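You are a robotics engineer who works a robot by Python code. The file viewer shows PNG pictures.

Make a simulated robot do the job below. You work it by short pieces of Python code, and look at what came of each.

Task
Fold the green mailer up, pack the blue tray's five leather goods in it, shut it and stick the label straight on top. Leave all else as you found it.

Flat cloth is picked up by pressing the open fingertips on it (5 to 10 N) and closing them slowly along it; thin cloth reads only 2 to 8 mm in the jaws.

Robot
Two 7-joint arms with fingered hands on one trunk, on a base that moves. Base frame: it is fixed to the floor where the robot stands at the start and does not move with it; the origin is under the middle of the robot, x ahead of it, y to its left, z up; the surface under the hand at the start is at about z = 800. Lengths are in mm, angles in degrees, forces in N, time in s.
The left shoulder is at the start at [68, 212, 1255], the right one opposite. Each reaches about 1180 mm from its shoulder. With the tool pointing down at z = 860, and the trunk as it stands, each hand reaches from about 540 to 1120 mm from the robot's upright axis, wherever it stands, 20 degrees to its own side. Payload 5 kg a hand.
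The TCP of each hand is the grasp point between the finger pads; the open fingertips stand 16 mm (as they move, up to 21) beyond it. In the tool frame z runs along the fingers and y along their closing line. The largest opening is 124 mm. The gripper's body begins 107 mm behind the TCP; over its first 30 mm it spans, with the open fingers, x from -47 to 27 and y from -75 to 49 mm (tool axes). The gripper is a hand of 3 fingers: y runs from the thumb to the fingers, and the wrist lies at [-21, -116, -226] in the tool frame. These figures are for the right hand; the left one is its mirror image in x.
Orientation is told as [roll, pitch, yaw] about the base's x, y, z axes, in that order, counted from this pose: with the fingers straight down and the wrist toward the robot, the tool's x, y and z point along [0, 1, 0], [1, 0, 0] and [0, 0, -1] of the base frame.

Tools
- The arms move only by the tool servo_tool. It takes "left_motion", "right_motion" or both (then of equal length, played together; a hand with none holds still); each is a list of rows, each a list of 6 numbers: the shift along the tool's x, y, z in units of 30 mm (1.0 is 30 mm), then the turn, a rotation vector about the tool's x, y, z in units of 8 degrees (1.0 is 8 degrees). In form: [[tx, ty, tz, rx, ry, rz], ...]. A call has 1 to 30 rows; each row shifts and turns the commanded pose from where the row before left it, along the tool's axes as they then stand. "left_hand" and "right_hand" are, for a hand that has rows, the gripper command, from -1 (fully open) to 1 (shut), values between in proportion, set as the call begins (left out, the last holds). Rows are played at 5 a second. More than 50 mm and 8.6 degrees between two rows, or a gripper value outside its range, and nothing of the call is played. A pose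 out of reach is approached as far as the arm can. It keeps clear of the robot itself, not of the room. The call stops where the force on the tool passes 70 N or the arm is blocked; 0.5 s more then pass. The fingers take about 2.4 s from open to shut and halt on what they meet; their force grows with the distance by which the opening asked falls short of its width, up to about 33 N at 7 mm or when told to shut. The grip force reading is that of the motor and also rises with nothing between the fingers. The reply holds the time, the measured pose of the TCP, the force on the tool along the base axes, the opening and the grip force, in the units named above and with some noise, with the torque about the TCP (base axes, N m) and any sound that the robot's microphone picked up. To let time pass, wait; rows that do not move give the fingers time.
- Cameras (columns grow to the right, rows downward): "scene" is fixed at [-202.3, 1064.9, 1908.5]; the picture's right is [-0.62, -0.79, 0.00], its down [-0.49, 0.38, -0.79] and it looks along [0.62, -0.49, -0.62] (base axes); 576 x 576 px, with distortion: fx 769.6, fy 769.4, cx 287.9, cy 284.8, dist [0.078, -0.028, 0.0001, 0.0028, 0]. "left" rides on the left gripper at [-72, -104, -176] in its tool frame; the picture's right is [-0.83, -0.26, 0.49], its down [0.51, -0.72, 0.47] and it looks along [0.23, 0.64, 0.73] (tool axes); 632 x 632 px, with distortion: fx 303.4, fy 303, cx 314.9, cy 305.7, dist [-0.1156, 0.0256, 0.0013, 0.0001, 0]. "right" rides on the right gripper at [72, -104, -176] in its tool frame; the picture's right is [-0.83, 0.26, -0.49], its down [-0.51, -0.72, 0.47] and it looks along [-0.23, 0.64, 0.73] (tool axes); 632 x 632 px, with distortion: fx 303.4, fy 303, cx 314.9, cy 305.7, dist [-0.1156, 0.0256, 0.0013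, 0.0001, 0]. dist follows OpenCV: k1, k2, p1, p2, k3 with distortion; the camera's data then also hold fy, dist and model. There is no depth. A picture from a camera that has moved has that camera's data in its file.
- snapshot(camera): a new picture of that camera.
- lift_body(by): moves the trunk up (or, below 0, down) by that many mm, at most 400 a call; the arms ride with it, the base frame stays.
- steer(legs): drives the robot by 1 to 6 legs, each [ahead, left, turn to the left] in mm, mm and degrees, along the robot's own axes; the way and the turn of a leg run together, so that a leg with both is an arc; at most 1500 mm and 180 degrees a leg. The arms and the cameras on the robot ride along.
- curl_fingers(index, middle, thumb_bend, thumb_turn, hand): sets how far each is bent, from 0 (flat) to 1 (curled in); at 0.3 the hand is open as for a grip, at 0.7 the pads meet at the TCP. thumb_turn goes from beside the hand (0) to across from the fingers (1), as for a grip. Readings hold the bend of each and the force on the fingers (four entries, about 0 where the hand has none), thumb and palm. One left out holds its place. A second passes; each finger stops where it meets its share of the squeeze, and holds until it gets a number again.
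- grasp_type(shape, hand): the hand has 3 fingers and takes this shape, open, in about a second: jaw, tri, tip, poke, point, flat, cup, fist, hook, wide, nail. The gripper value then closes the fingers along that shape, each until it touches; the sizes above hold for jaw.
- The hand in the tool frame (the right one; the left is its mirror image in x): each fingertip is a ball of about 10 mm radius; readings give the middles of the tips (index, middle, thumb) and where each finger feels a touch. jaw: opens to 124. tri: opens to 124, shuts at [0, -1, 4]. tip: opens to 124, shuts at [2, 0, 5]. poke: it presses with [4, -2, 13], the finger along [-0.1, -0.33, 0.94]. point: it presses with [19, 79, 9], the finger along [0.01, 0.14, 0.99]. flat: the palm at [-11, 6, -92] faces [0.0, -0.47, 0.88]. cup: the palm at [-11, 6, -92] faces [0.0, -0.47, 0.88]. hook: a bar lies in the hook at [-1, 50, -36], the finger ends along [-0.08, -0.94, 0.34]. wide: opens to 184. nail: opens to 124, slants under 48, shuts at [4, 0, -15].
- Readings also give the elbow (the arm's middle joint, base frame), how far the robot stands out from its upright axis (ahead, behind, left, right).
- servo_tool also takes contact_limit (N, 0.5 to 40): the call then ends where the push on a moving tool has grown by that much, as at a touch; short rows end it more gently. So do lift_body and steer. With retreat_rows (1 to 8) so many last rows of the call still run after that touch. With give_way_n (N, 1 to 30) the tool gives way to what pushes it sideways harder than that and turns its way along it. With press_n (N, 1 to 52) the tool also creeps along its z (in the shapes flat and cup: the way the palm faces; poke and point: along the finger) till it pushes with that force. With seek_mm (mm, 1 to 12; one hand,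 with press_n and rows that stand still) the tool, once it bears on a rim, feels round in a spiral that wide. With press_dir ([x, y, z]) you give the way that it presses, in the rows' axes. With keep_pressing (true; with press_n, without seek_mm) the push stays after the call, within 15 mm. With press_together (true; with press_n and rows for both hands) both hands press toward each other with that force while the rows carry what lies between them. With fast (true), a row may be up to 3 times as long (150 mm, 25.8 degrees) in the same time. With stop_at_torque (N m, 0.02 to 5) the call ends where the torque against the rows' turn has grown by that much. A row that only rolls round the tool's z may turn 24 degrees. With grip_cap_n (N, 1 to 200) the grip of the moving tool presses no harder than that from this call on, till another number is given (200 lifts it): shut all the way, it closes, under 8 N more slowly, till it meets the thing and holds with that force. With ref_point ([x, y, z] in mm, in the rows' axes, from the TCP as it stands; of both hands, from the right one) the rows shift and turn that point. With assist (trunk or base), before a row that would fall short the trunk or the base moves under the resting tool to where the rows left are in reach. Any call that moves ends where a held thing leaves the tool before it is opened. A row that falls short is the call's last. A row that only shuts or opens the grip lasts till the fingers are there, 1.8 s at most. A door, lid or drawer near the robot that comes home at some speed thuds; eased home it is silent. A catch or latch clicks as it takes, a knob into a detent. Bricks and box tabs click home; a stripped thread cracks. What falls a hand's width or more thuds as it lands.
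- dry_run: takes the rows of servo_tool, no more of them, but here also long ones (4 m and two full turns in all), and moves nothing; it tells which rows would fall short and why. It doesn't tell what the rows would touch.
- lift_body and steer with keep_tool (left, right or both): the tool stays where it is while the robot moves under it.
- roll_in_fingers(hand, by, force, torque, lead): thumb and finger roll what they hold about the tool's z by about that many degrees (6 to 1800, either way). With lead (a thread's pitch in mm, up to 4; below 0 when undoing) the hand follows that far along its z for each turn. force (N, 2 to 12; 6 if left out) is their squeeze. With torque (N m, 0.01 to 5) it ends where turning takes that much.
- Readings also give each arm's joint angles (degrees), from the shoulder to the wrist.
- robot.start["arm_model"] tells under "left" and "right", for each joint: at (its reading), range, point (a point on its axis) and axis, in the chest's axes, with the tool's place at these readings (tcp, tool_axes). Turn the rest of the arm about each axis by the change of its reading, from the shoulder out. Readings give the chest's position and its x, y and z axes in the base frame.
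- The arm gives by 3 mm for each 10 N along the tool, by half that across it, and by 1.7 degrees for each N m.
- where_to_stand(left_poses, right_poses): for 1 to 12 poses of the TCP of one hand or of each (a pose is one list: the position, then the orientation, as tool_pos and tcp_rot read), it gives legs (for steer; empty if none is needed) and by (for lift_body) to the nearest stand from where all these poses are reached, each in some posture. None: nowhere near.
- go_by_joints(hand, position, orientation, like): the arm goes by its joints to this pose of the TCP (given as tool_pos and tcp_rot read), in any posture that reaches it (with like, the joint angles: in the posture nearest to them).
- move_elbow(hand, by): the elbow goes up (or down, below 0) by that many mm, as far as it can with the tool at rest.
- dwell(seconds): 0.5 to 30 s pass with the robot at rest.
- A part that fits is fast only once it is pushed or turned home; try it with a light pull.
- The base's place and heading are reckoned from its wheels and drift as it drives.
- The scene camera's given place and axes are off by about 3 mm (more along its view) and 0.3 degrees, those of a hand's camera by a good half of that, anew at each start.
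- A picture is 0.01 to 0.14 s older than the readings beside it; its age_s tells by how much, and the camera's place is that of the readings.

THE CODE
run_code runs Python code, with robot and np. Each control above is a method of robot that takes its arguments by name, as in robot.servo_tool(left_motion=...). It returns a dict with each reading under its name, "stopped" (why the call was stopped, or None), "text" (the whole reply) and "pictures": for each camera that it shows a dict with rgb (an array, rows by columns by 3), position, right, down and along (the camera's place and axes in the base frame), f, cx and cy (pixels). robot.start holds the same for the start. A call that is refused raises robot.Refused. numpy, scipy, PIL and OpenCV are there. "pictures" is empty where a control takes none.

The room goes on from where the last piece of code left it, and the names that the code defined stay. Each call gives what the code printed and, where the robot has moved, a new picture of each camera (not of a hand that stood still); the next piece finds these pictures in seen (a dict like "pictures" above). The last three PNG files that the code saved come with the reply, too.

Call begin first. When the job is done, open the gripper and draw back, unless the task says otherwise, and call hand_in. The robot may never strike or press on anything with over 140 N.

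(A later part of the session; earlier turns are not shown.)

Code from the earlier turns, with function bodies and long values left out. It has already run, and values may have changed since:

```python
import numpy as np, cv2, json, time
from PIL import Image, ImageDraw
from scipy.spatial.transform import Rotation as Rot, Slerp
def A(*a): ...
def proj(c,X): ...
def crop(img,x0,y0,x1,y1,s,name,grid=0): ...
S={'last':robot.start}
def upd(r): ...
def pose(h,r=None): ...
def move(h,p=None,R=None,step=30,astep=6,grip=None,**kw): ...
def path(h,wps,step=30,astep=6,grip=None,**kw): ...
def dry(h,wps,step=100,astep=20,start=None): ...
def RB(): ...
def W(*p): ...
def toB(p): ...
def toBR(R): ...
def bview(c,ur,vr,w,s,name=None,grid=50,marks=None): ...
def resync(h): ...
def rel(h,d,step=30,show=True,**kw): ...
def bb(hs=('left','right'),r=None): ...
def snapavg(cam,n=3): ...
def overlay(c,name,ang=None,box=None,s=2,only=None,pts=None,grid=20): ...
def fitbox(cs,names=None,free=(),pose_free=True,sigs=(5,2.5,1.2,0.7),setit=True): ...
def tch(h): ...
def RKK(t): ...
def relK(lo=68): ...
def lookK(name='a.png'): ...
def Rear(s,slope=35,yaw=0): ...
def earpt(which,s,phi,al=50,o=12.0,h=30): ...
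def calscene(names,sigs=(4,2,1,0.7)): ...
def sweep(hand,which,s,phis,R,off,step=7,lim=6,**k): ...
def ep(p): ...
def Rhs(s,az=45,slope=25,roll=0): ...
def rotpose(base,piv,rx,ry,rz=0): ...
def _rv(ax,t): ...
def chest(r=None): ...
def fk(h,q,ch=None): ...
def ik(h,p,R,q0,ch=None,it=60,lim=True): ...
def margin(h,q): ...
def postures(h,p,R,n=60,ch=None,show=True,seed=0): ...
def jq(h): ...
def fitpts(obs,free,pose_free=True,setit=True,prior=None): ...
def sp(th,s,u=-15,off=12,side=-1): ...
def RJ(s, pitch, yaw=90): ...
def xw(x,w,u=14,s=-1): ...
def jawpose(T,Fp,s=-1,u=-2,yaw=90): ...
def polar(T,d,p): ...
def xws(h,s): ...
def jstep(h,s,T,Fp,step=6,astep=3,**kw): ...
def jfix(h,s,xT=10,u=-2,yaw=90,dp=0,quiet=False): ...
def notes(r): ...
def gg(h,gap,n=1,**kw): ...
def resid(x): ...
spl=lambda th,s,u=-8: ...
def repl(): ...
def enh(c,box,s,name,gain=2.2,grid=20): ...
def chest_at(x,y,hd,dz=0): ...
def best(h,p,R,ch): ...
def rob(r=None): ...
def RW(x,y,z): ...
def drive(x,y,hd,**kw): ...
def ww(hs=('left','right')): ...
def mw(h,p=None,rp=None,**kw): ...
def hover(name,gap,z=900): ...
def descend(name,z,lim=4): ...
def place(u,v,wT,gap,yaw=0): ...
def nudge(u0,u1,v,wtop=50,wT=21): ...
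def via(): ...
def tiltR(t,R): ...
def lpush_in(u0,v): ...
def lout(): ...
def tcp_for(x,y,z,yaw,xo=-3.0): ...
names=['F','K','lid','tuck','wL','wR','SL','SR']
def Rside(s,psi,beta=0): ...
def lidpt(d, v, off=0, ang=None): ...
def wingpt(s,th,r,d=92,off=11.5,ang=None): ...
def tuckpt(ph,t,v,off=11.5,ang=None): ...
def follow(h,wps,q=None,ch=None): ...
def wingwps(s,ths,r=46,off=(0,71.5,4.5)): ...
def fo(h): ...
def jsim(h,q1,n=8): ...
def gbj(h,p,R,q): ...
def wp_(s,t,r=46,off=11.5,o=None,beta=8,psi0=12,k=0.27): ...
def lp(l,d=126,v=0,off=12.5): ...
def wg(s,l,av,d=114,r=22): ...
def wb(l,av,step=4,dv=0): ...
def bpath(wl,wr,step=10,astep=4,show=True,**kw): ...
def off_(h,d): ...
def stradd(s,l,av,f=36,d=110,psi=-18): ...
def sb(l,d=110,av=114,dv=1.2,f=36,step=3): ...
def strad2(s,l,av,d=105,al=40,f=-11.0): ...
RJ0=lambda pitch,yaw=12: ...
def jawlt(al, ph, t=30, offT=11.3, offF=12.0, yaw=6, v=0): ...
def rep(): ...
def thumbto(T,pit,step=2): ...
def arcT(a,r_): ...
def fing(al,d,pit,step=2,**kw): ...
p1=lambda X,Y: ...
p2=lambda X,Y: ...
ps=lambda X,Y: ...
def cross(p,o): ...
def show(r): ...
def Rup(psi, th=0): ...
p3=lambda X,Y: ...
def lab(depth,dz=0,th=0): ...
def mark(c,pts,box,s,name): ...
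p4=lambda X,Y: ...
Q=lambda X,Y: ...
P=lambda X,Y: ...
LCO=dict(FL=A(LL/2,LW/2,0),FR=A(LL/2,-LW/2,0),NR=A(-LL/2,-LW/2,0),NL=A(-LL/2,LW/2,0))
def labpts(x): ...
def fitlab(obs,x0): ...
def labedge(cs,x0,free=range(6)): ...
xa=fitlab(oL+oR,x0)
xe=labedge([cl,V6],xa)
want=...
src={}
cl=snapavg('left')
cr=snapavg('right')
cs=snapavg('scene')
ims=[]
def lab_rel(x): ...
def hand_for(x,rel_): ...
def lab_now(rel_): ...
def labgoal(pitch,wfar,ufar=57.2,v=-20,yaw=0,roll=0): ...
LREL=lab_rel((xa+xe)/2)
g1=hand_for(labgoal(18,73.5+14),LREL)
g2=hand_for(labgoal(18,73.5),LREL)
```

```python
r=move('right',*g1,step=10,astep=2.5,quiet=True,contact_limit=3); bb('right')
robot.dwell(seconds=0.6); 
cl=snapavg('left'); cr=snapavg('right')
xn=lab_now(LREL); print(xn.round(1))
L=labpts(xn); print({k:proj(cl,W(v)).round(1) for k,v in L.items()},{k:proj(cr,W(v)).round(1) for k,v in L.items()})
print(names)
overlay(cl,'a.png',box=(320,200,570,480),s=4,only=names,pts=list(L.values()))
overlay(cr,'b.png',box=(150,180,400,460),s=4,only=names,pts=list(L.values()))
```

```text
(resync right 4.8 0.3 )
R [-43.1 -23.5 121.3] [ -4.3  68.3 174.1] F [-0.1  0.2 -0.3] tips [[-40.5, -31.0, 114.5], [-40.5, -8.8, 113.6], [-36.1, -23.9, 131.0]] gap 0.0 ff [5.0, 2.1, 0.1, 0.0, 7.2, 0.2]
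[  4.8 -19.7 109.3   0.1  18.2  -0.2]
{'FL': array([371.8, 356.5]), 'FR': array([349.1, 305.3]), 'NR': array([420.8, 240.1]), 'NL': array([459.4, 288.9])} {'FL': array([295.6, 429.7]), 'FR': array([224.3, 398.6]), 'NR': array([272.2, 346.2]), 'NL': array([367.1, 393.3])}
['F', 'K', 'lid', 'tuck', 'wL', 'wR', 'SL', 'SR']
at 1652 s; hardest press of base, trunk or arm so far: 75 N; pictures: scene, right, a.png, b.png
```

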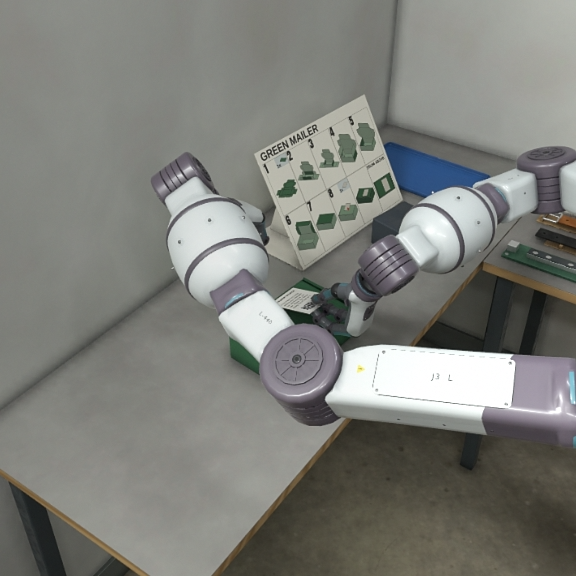

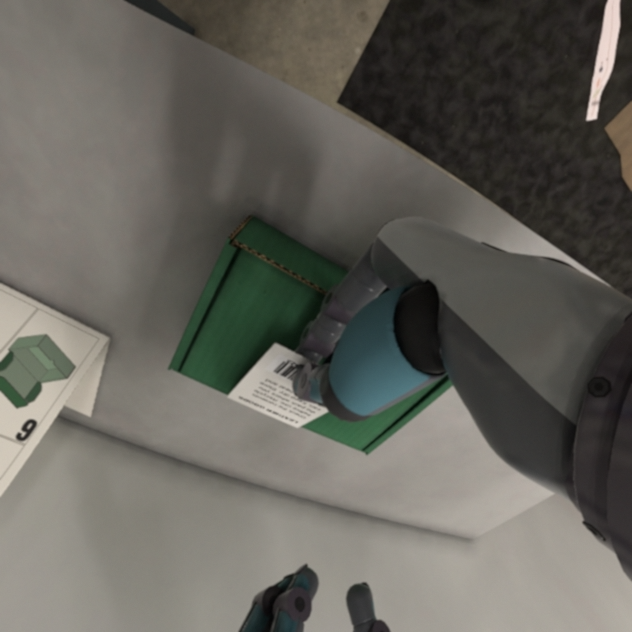

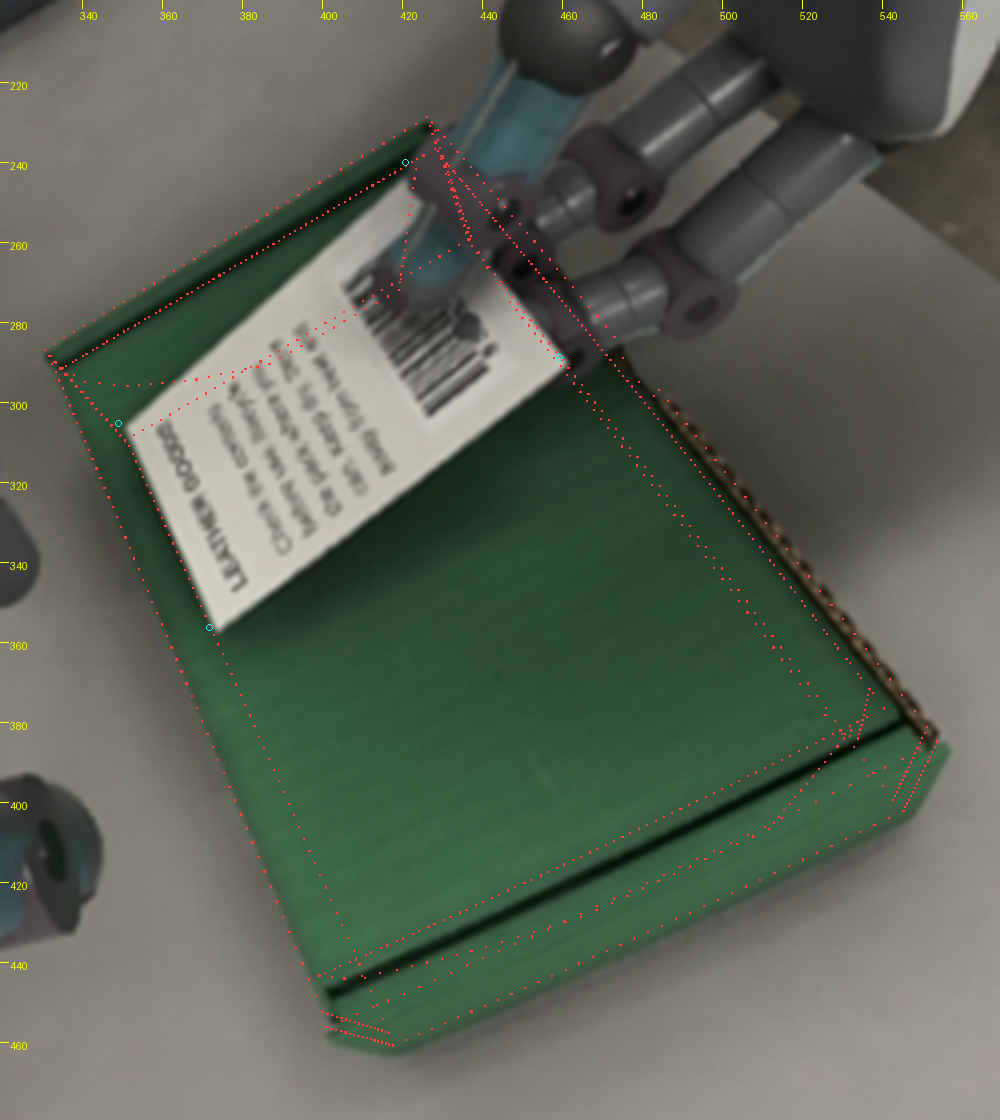

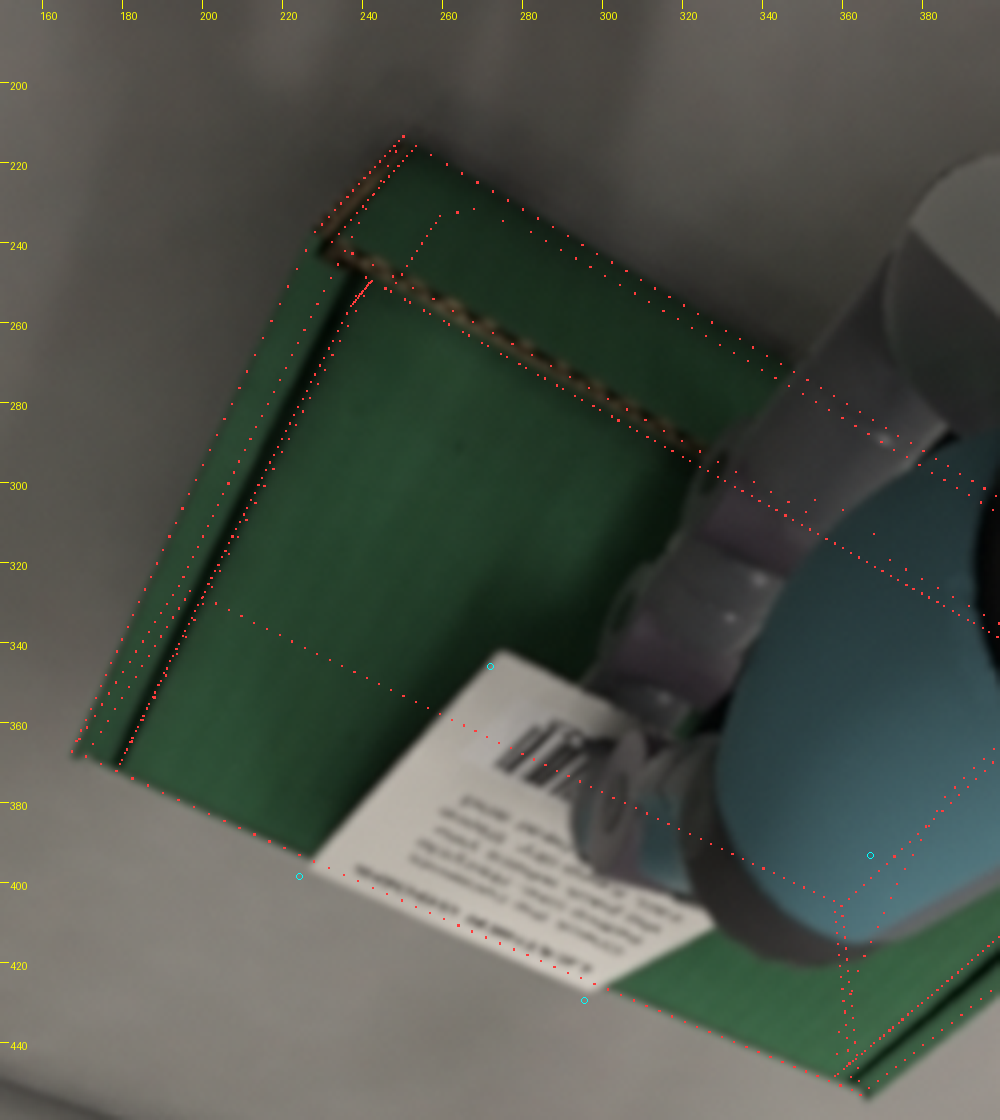

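```python
r=upd(robot.dwell(seconds=0.5)); bb()
obs=[(cl,'FL',(373.6,357.4)),(cl,'FR',(350.4,306)),(cl,'NL',(461.8,290.6)),(cr,'FL',(297.5,427.6)),(cr,'FR',(226.3,396)),(cr,'NR',(274.4,341.4))]
x1=fitlab(obs,xn); x2=labedge([cl,cr],x1); x3=labedge([cl],x1,free=[0,1,5]); x4=labedge([cr],x1,free=[0,1,5])
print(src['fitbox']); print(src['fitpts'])
print(lab_now(LREL).round(1))
```

```text
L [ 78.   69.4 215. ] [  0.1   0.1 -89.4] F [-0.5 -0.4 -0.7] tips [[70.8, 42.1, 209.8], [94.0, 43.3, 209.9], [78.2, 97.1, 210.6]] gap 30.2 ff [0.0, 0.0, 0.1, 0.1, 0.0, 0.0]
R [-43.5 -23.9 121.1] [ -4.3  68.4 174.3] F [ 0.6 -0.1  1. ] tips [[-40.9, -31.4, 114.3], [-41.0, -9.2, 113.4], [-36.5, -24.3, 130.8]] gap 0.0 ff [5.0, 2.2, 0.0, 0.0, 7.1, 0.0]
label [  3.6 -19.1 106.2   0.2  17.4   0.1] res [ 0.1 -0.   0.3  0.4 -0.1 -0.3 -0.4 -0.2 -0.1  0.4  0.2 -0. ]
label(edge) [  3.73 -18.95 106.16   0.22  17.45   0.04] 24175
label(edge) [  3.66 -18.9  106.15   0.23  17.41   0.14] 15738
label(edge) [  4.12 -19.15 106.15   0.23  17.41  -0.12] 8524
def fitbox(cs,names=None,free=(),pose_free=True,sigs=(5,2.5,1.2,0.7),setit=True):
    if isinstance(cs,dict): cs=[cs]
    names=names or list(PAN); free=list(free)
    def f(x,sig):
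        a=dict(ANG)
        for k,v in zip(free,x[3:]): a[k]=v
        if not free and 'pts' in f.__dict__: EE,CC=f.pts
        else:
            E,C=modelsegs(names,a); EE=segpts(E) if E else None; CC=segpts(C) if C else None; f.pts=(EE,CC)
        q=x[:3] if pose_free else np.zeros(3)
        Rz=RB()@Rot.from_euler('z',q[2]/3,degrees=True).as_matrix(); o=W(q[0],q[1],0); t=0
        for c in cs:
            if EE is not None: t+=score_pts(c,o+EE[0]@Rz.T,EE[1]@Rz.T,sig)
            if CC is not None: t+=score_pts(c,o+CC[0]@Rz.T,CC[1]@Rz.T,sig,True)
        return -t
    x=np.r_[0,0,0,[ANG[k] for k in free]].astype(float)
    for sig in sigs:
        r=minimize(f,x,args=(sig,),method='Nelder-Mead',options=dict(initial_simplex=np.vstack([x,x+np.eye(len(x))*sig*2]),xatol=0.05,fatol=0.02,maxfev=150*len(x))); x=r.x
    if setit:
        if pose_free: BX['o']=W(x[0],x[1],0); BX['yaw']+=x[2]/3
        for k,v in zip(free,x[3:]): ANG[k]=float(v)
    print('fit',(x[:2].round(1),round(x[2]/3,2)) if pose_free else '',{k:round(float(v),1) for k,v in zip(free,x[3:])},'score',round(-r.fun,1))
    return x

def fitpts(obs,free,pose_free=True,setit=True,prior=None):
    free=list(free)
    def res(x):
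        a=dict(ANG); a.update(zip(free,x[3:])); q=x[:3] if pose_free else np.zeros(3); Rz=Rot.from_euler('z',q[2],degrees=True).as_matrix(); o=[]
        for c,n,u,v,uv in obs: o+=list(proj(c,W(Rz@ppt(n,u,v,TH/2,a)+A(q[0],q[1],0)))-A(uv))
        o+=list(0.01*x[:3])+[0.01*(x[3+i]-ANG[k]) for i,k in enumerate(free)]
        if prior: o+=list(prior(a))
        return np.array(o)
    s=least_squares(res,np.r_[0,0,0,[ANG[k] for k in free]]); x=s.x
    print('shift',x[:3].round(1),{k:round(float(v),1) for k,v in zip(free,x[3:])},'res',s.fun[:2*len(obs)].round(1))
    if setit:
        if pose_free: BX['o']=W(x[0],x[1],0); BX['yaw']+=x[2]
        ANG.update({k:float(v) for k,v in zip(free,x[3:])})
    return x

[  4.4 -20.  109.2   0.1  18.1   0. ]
at 1652 s; hardest press of base, trunk or arm so far: 75 N; pictures: scene
```

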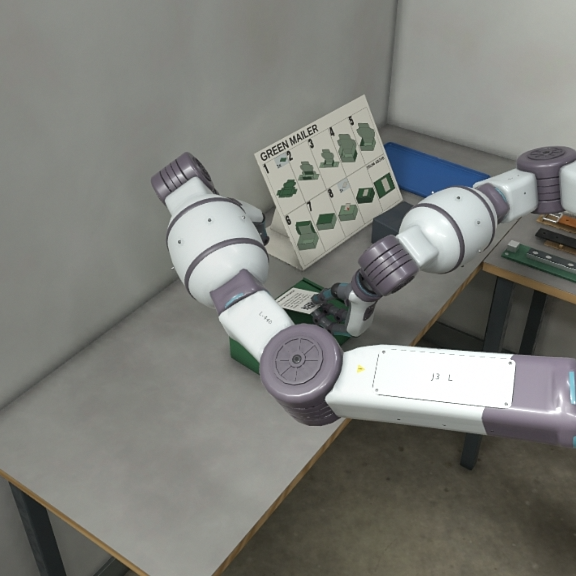

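```python
LREL=lab_rel(x2)
rect=[(-75.5,-118.3),(75.5,-118.3),(75.5,118.3),(-75.5,118.3),(-75.5,-118.3)]
bview(cl,(-100,100),(-140,140),72,4,'a.png',marks=[rect]); bview(cr,(-100,100),(-140,140),72,4,'b.png',marks=[rect])
fitbox([cl],names=['F','K','lid','SL','SR'],sigs=(1.2,0.7),setit=False); fitbox([cr],names=['F','K','lid','SL','SR'],sigs=(1.2,0.7),setit=False)
```

```text
fit (array([-1.8,  0.2]), np.float64(0.06)) {} score 67.8
fit (array([ 1. , -1.1]), np.float64(0.65)) {} score 51.3
at 1652 s; hardest press of base, trunk or arm so far: 75 N; pictures: a.png, b.png
```

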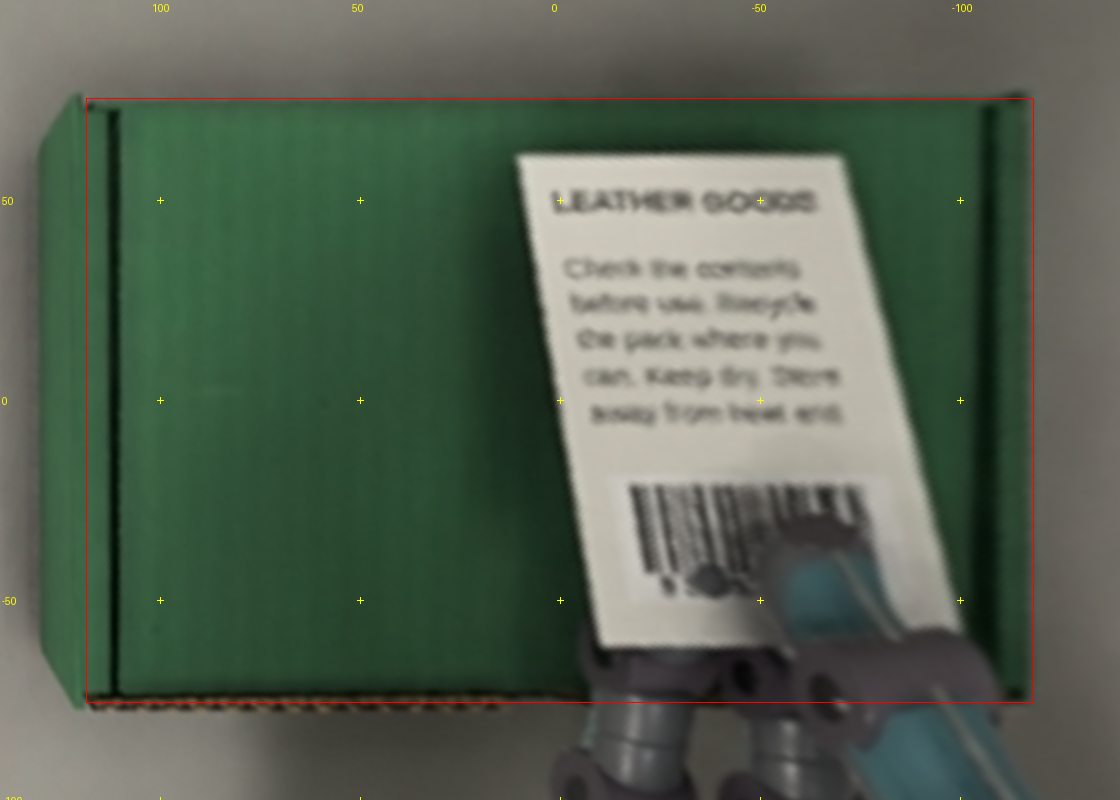

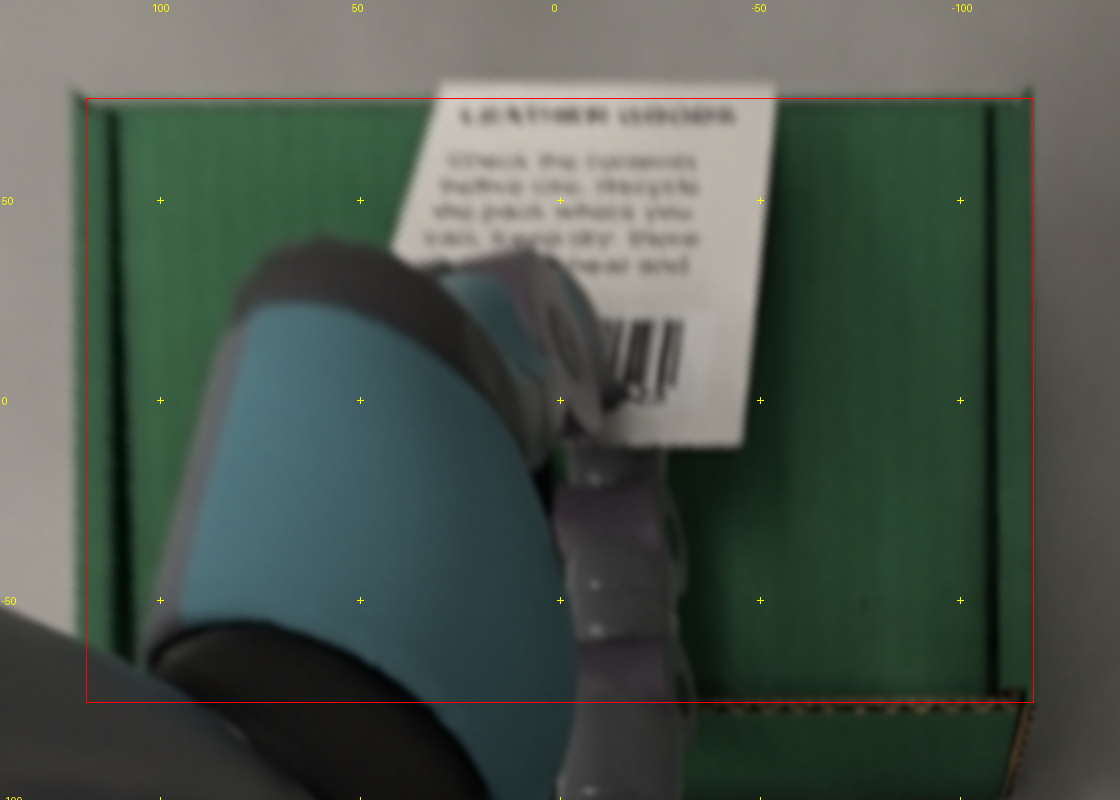

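```python
resync('right')
g2=hand_for(labgoal(17.5,75.5,ufar=57.2,v=-18.5),LREL)
r=move('right',*g2,step=3,astep=1,quiet=True,contact_limit=2); bb('right')
r=upd(robot.dwell(seconds=0.6)); bb('right')
cl=snapavg('left'); cr=snapavg('right'); xn=lab_now(LREL); print(xn.round(1))
x2=labedge([cl,cr],xn); print({k:v.round(1) for k,v in labpts(x2).items()})
crop(cl,320,200,570,480,4,'a.png'); crop(cr,150,180,400,460,4,'b.png')
```

```text
R [-44.6 -25.2 105. ] [ -4.3  68.5 174.1] F [0.1 0.7 0.1] tips [[-42.1, -32.7, 98.2], [-42.1, -10.5, 97.3], [-37.7, -25.6, 114.7]] gap 0.0 ff [4.9, 2.3, 0.1, 0.1, 7.1, 0.0]
R [-44.6 -25.2 105.1] [ -4.3  68.5 174.1] F [0.9 1.3 0.1] tips [[-42.1, -32.7, 98.3], [-42.1, -10.5, 97.4], [-37.7, -25.6, 114.8]] gap 0.0 ff [4.9, 2.2, 0.1, 0.0, 7.1, 0.0]
[  2.6 -20.4  90.2   0.2  17.4  -0.2]
label(edge) [  3.03 -19.97  91.45   0.14  17.19   0.02] 26245
{'FL': array([57.7, 18.3, 74.6]), 'FR': array([ 57.7, -58.2,  74.4]), 'NR': array([-51.7, -58.2, 108.3]), 'NL': array([-51.6,  18.3, 108.5])}
at 1654 s; hardest press of base, trunk or arm so far: 75 N; pictures: scene, right, a.png, b.png
```

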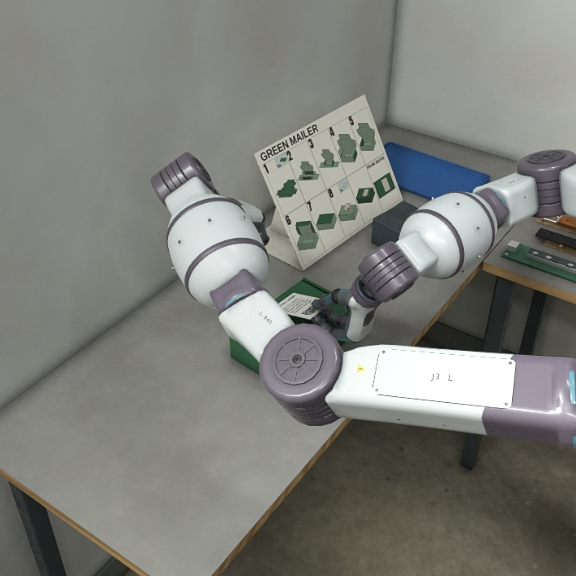

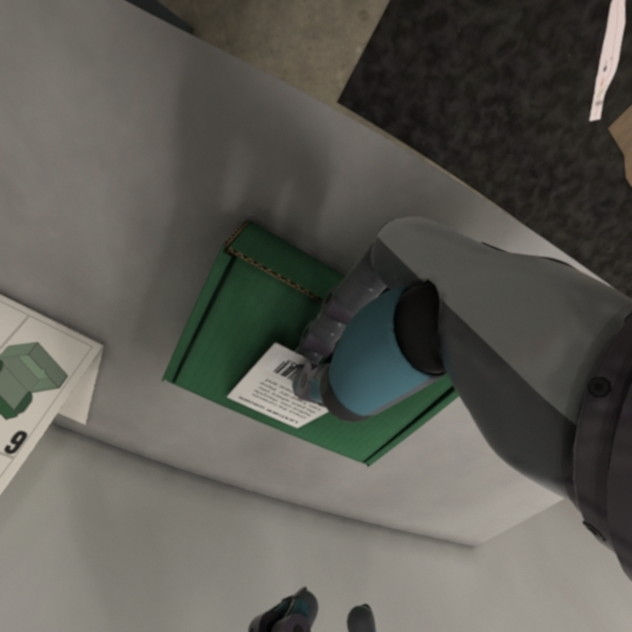

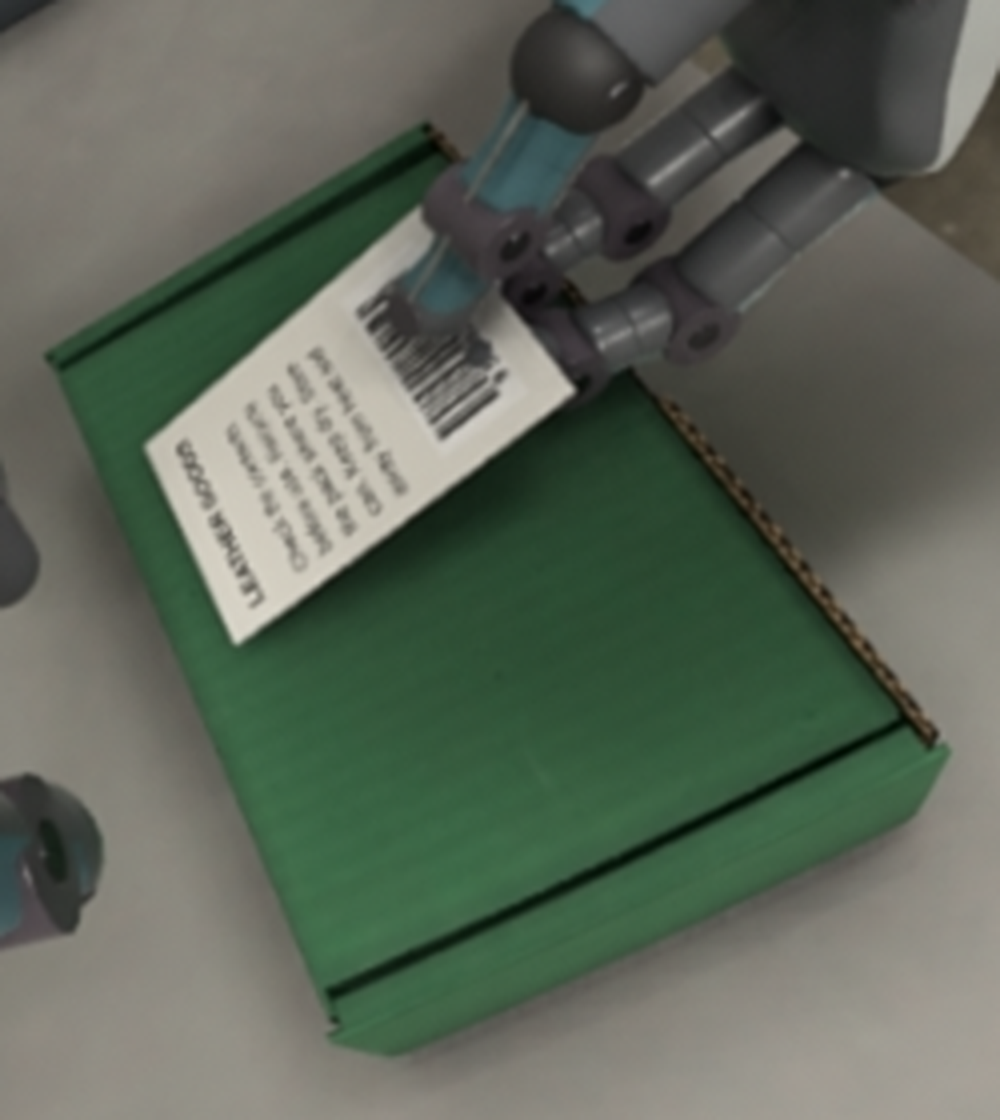

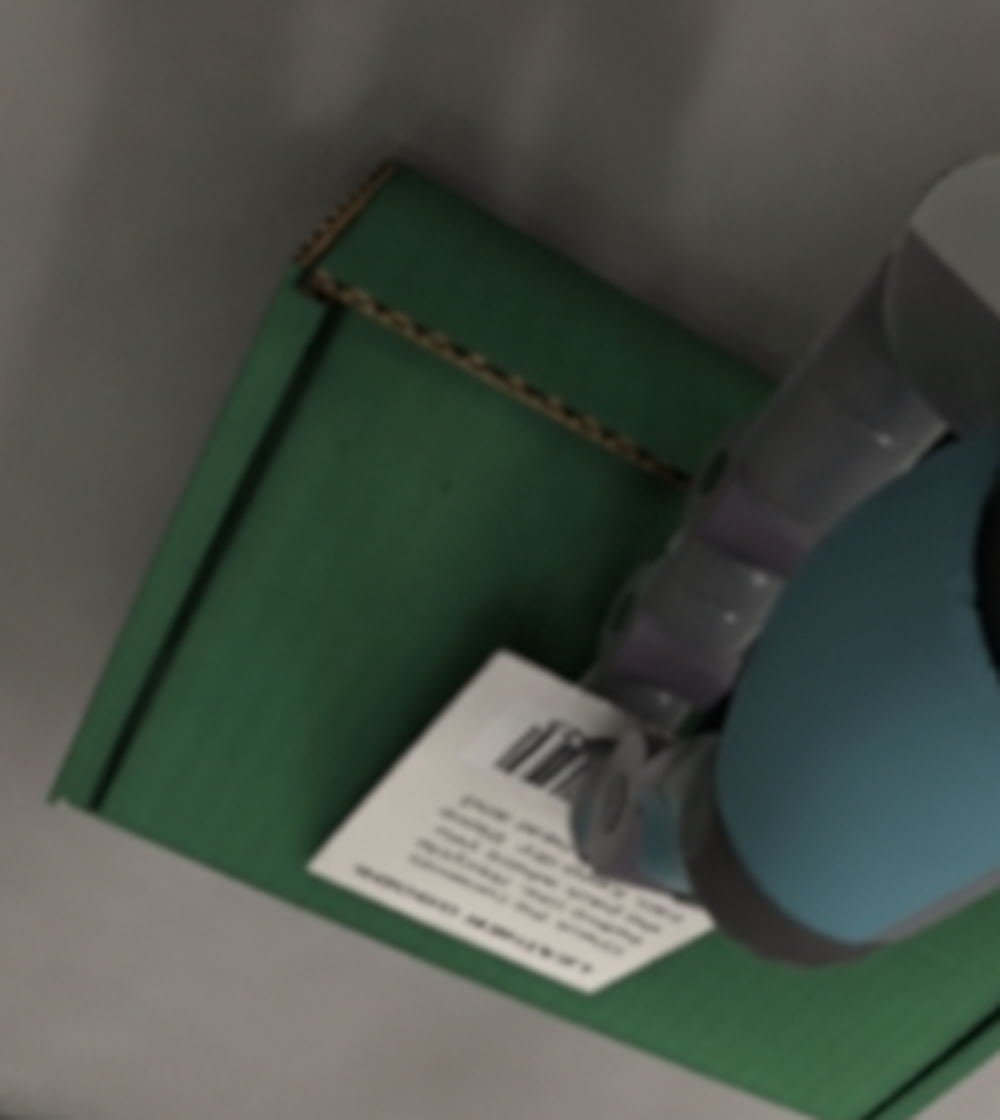

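```python
resync('left')
ft=np.array(S['last']['left_fingertips']); print(ft)
Rp=pose('left')[1]
d=RB().T@Rp@(ft[0]-ft[2]); ang=np.degrees(np.arctan2(d[0],-d[1])); print(d,ang)
Rp=Rot.from_euler('z',-ang,degrees=True).as_matrix()@Rp
print((ft@Rp.T@RB()).round(1))
mid=(ft[0]+ft[2])/2
PINP=lambda u,v,w: W(u,v,w)-Rp@mid
wps=[(PINP(50,-20,170),Rp),(PINP(45,-20,105),Rp)]
follow('left',wps); dry('left',wps+[(PINP(45,-20,80),Rp)],step=30,astep=6)
```

```text
[[ -7.5  27.2   5.1]
 [ 15.7  26.2   5.1]
 [  0.5 -27.7   4.4]]
[ -7.42285793 -54.97950016  -0.809779  ] -7.689087862863477
[[ -3.5 -28.   -5.2]
 [ 19.3 -23.7  -5.1]
 [ -3.5  27.5  -4.4]]
   [ 53. -20. 175.] True [96, 21, -62, 67, 92, -76, -47] m 39 elbow [-316.  324.  328.] wrist [ 57.  98. 401.]
   [ 48. -20. 110.] True [92, 21, -63, 67, 90, -72, -50] m 43 elbow [-327.  323.  297.] wrist [ 53.  98. 336.]
8 rows: every row is in reach
left fingertips at the last pose, as now bent (base frame): [[801.0, 270.0, 880.0], [823.0, 279.0, 880.0], [791.0, 324.0, 881.0]]
at 1654 s; hardest press of base, trunk or arm so far: 75 N; pictures: scene
```

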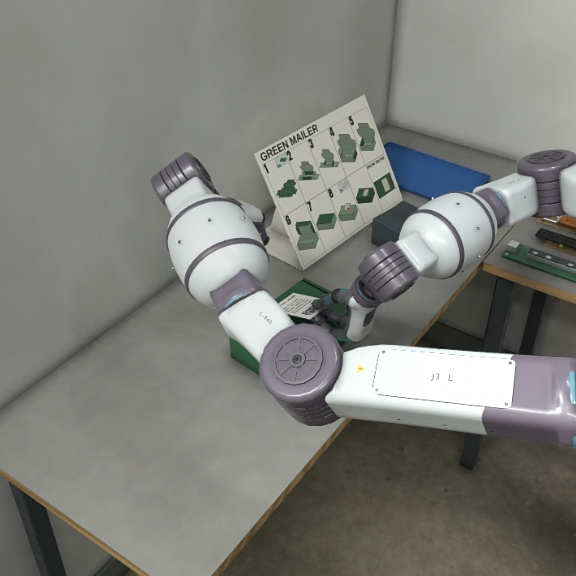

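```python
resync('right'); rel('right',(0,0,5),step=3)
r=path('left',wps,step=20,astep=4,quiet=True); bb()
r=upd(robot.dwell(seconds=0.6)); bb()
cl=snapavg('left'); cr=snapavg('right'); LREL0=LREL; xn=lab_now(LREL); print(xn.round(1))
x2=labedge([cr],xn,free=[0,1,5])
Image.fromarray(cl['rgb']).save('a.png')
```

```text
R [-45.  -24.9 111.6] [ -4.4  68.5 174.2] F [-0.2 -0.4  0.2] tips [[-42.4, -32.4, 104.8], [-42.4, -10.1, 103.9], [-38.0, -25.2, 121.3]] gap 0.0 ff [4.9, 2.2, 0.0, 0.1, 7.1, 0.0]
L [ 47.1 -19.8 110.2] [  0.1  -0.1 -81.8] F [-0.5  0.8 -0.1] tips [[43.5, -47.8, 105.1], [66.3, -43.5, 105.2], [43.6, 7.6, 105.8]] gap 30.2 ff [0.0, 0.1, 0.2, 0.1, 0.0, 0.0]
R [-44.7 -24.7 111.2] [ -4.4  68.5 174.2] F [ 0.7 -0.4 -0.3] tips [[-42.2, -32.2, 104.4], [-42.2, -10.0, 103.5], [-37.8, -25.1, 120.9]] gap 0.0 ff [5.0, 2.3, 0.0, 0.0, 7.1, 0.0]
L [ 47.  -19.8 110.7] [  0.1  -0.1 -81.8] F [ 0.2 -0.5  0.3] tips [[43.4, -47.8, 105.6], [66.3, -43.5, 105.7], [43.5, 7.7, 106.3]] gap 30.2 ff [0.1, 0.1, 0.1, 0.0, 0.0, 0.0]
R [-44.9 -24.9 111.2] [ -4.5  68.4 174.3] F [-0.3 -0.5 -0.6] tips [[-42.3, -32.4, 104.4], [-42.4, -10.1, 103.5], [-37.3, -26.0, 120.6]] gap 0.0 ff [4.6, 1.8, 0.1, 0.0, 6.4, 0.0]
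[  2.3 -19.7  96.3   0.3  17.4   0.3]
label(edge) [  4.97 -19.01  96.27   0.3   17.45  -0.06] 7737
at 1658 s; hardest press of base, trunk or arm so far: 75 N; pictures: scene, right, left, a.png
```

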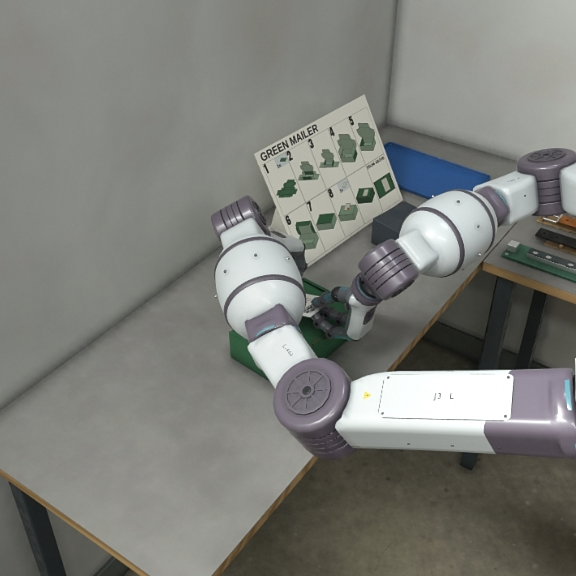

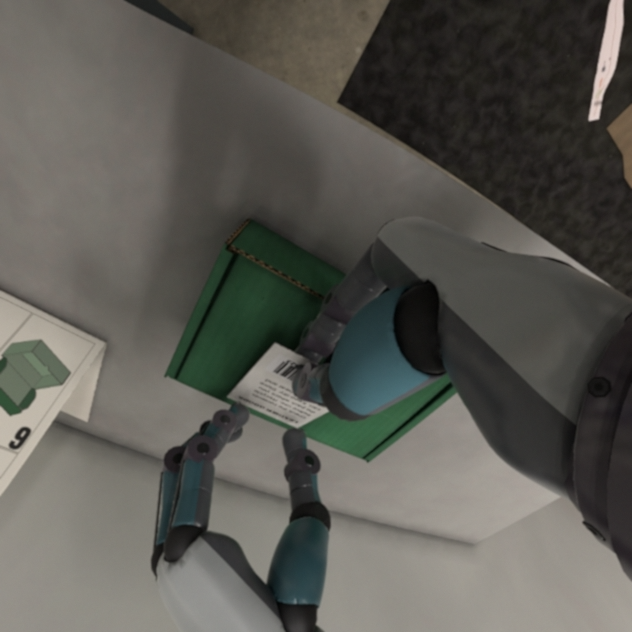

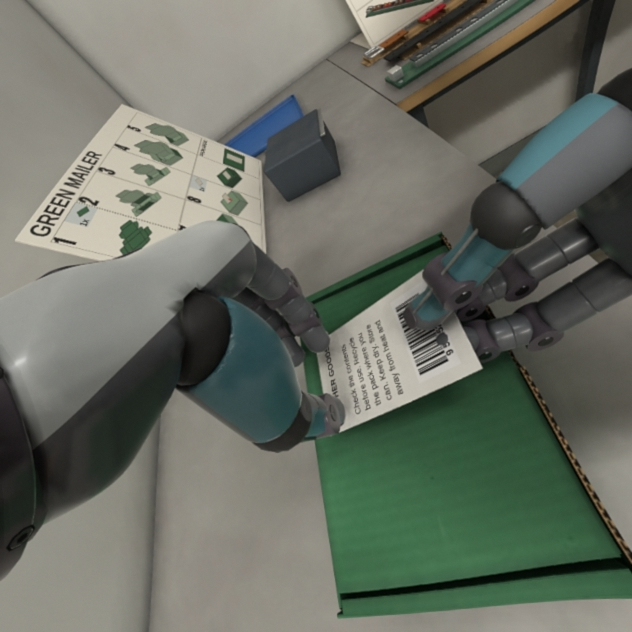

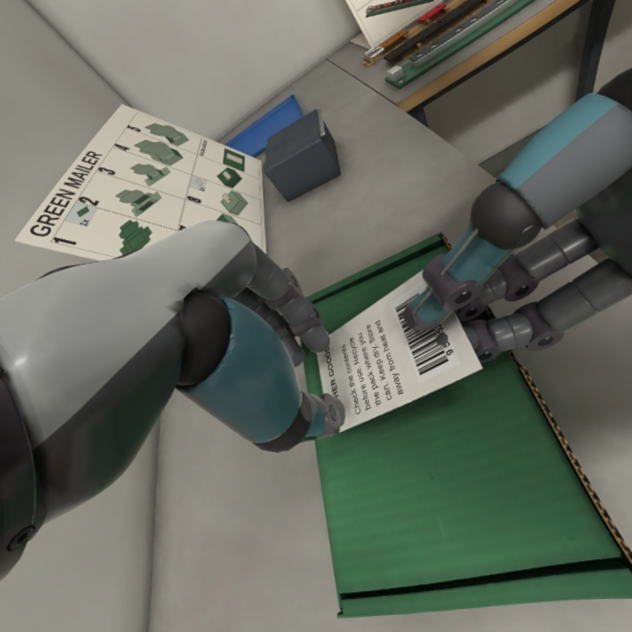

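```python
x2=labedge([cl,cr],xn); LREL=lab_rel(x2); resync('right')
g2=hand_for(labgoal(17.3,72.8,ufar=57.2,v=-19),LREL)
print(toB(g2[0]).round(1),toBR(g2[1]).round(1))
r=move('right',*g2,step=2,astep=1,quiet=True,contact_limit=2); bb('right')
r=upd(robot.dwell(seconds=0.8)); bb()
cl=snapavg('left'); cr=snapavg('right'); xn=lab_now(LREL); print(xn.round(1))
x2=labedge([cl,cr],xn); print({k:v.round(1) for k,v in labpts(x2).items()})
crop(cl,280,220,560,500,4,'a.png'); crop(cr,150,200,400,480,4,'b.png')
```

```text
label(edge) [  2.68 -20.89 100.08   1.02  18.7   -0.34] 17440
[-45.2 -23.4  99.9] [ -2.1  69.9 177.2]
R [-46.2 -22.7 104.1] [ -2.2  69.1 176.4] F [-1.2  1.5  0.5] tips [[-43.5, -30.3, 97.4], [-43.6, -7.1, 98.2], [-38.7, -23.6, 113.6]] gap 0.0 ff [4.6, 3.6, 0.0, 0.0, 6.4, 0.1]
  STOPPED: stopped in row 6 (right hand): the force on the tool changed by as much as was asked; the commanded pose now lies on the row's line, as far along as t
L [ 46.4 -20.4 110.4] [  0.1  -0.1 -81.8] F [-0.1  0.5 -0.3] tips [[42.9, -48.4, 105.3], [65.7, -44.1, 105.4], [43.0, 7.0, 106.0]] gap 30.2 ff [0.0, 0.0, 0.0, 0.1, 0.1, 0.0]
R [-46.  -22.8 104.2] [ -2.2  69.1 176.4] F [-1.   1.6  1.2] tips [[-43.3, -30.4, 97.5], [-43.4, -7.2, 98.3], [-38.5, -23.8, 113.7]] gap 0.0 ff [4.5, 3.9, 0.0, 0.0, 6.5, 0.0]
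[  1.7 -19.   93.5   0.1  18.1  -0.7]
label(edge) [  2.17 -19.34  92.81   1.72  17.74   0.26] 21759
{'FL': array([56.9, 19.1, 76.5]), 'FR': array([ 56.5, -57.3,  74.3]), 'NR': array([-52.5, -57.8, 109.2]), 'NL': array([-52.2,  18.6, 111.4])}
at 1660 s; hardest press of base, trunk or arm so far: 75 N; pictures: scene, right, a.png, b.png
```

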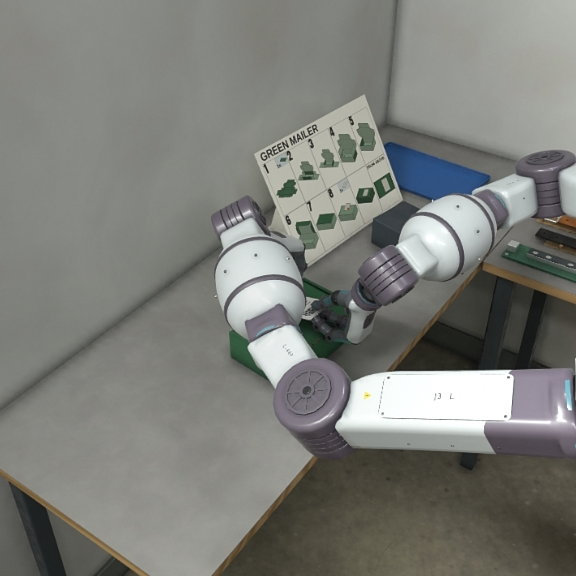

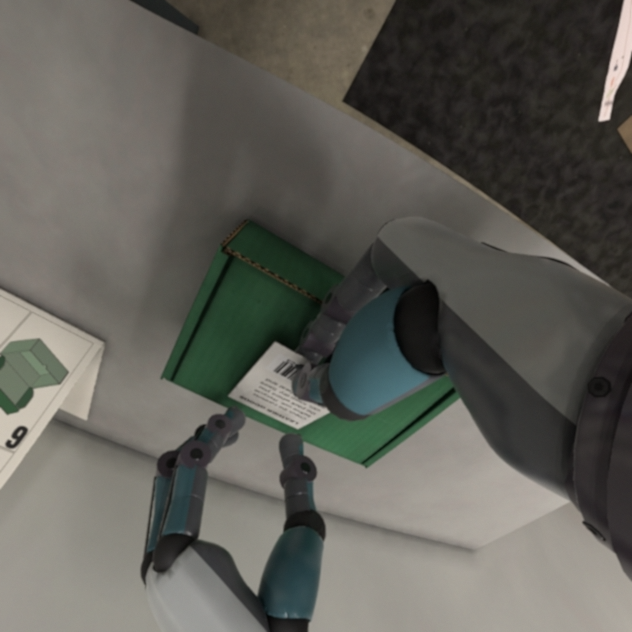

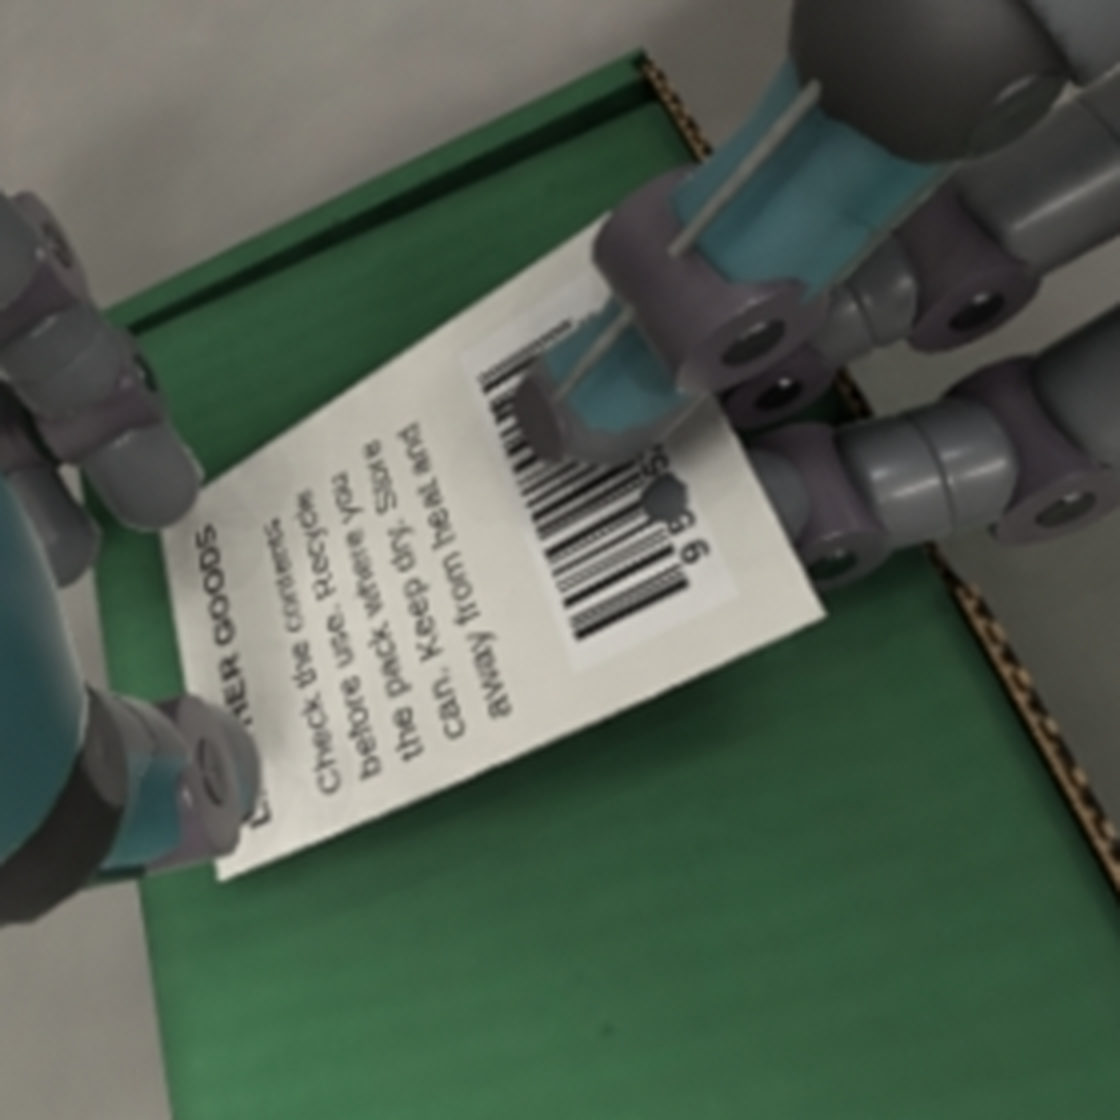

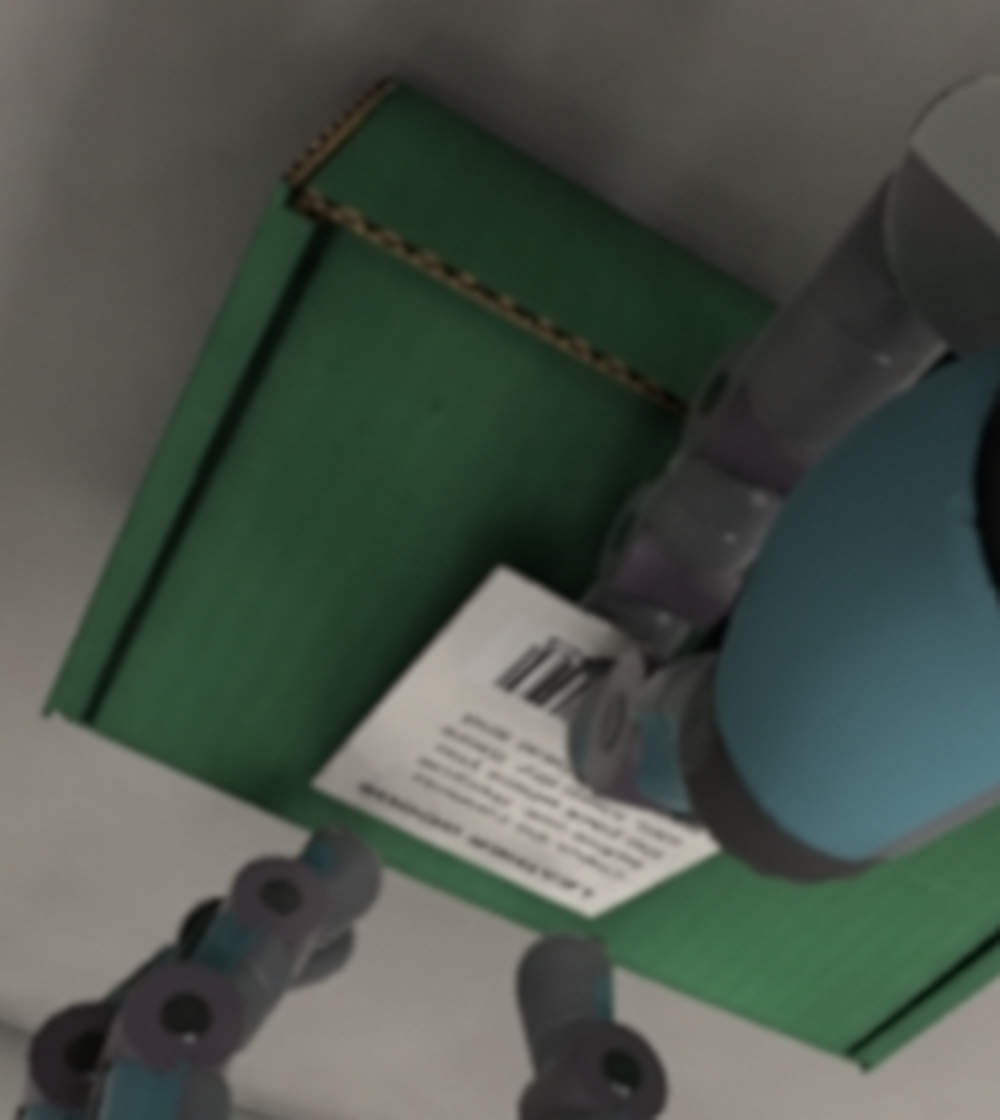

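```python
print(tch('right'))
LREL=lab_rel(x2); resync('right')
g1=hand_for(labgoal(21.5,77,ufar=57.2,v=-19,roll=0.5),LREL)
r=move('right',*g1,step=3,astep=1.2,quiet=True); r=upd(robot.dwell(seconds=0.8)); bb()
cl=snapavg('left'); cr=snapavg('right'); xn=lab_now(LREL); print(xn.round(1))
x2=labedge([cl,cr],xn); print({k:v.round(1) for k,v in labpts(x2).items()})
L=labpts(x2)
overlay(cl,'a.png',box=(280,220,632,632),s=2.7,only=['F','K','lid','SL','SR'],pts=list(L.values())); overlay(cr,'b.png',box=(150,200,400,480),s=4,only=['F','K','lid','SL','SR'],pts=list(L.values()))
```

```text
['right_touch: [[7.7, -3.3, 3.6], [-9.1, 40.8, -19.1], [0.5, -2.9, 3.8]]']
L [ 46.6 -20.6 110.3] [  0.1  -0.1 -81.8] F [ 0.3 -0.3  0.2] tips [[43.1, -48.6, 105.2], [65.9, -44.3, 105.3], [43.2, 6.9, 105.9]] gap 30.2 ff [0.1, 0.1, 0.0, 0.1, 0.1, 0.0]
R [-41.  -21.  112.8] [   1.7   65.8 -179.7] F [-0.1  0.  -0.2] tips [[-38.7, -28.7, 106.2], [-38.8, -6.1, 105.5], [-33.0, -21.6, 121.8]] gap 0.0 ff [4.6, 1.8, 0.1, 0.1, 6.4, 0.1]
[  6.4 -17.5  98.5   0.2  21.1   0.1]
label(edge) [  4.4  -18.92  99.11  -0.2   21.76   0.1 ] 17530
{'FL': array([57.5, 19.4, 77.8]), 'FR': array([ 57.7, -57.1,  78. ]), 'NR': array([-48.7, -57.3, 120.5]), 'NL': array([-48.9,  19.2, 120.2])}
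at 1662 s; hardest press of base, trunk or arm so far: 75 N; pictures: scene, right, a.png, b.png
```

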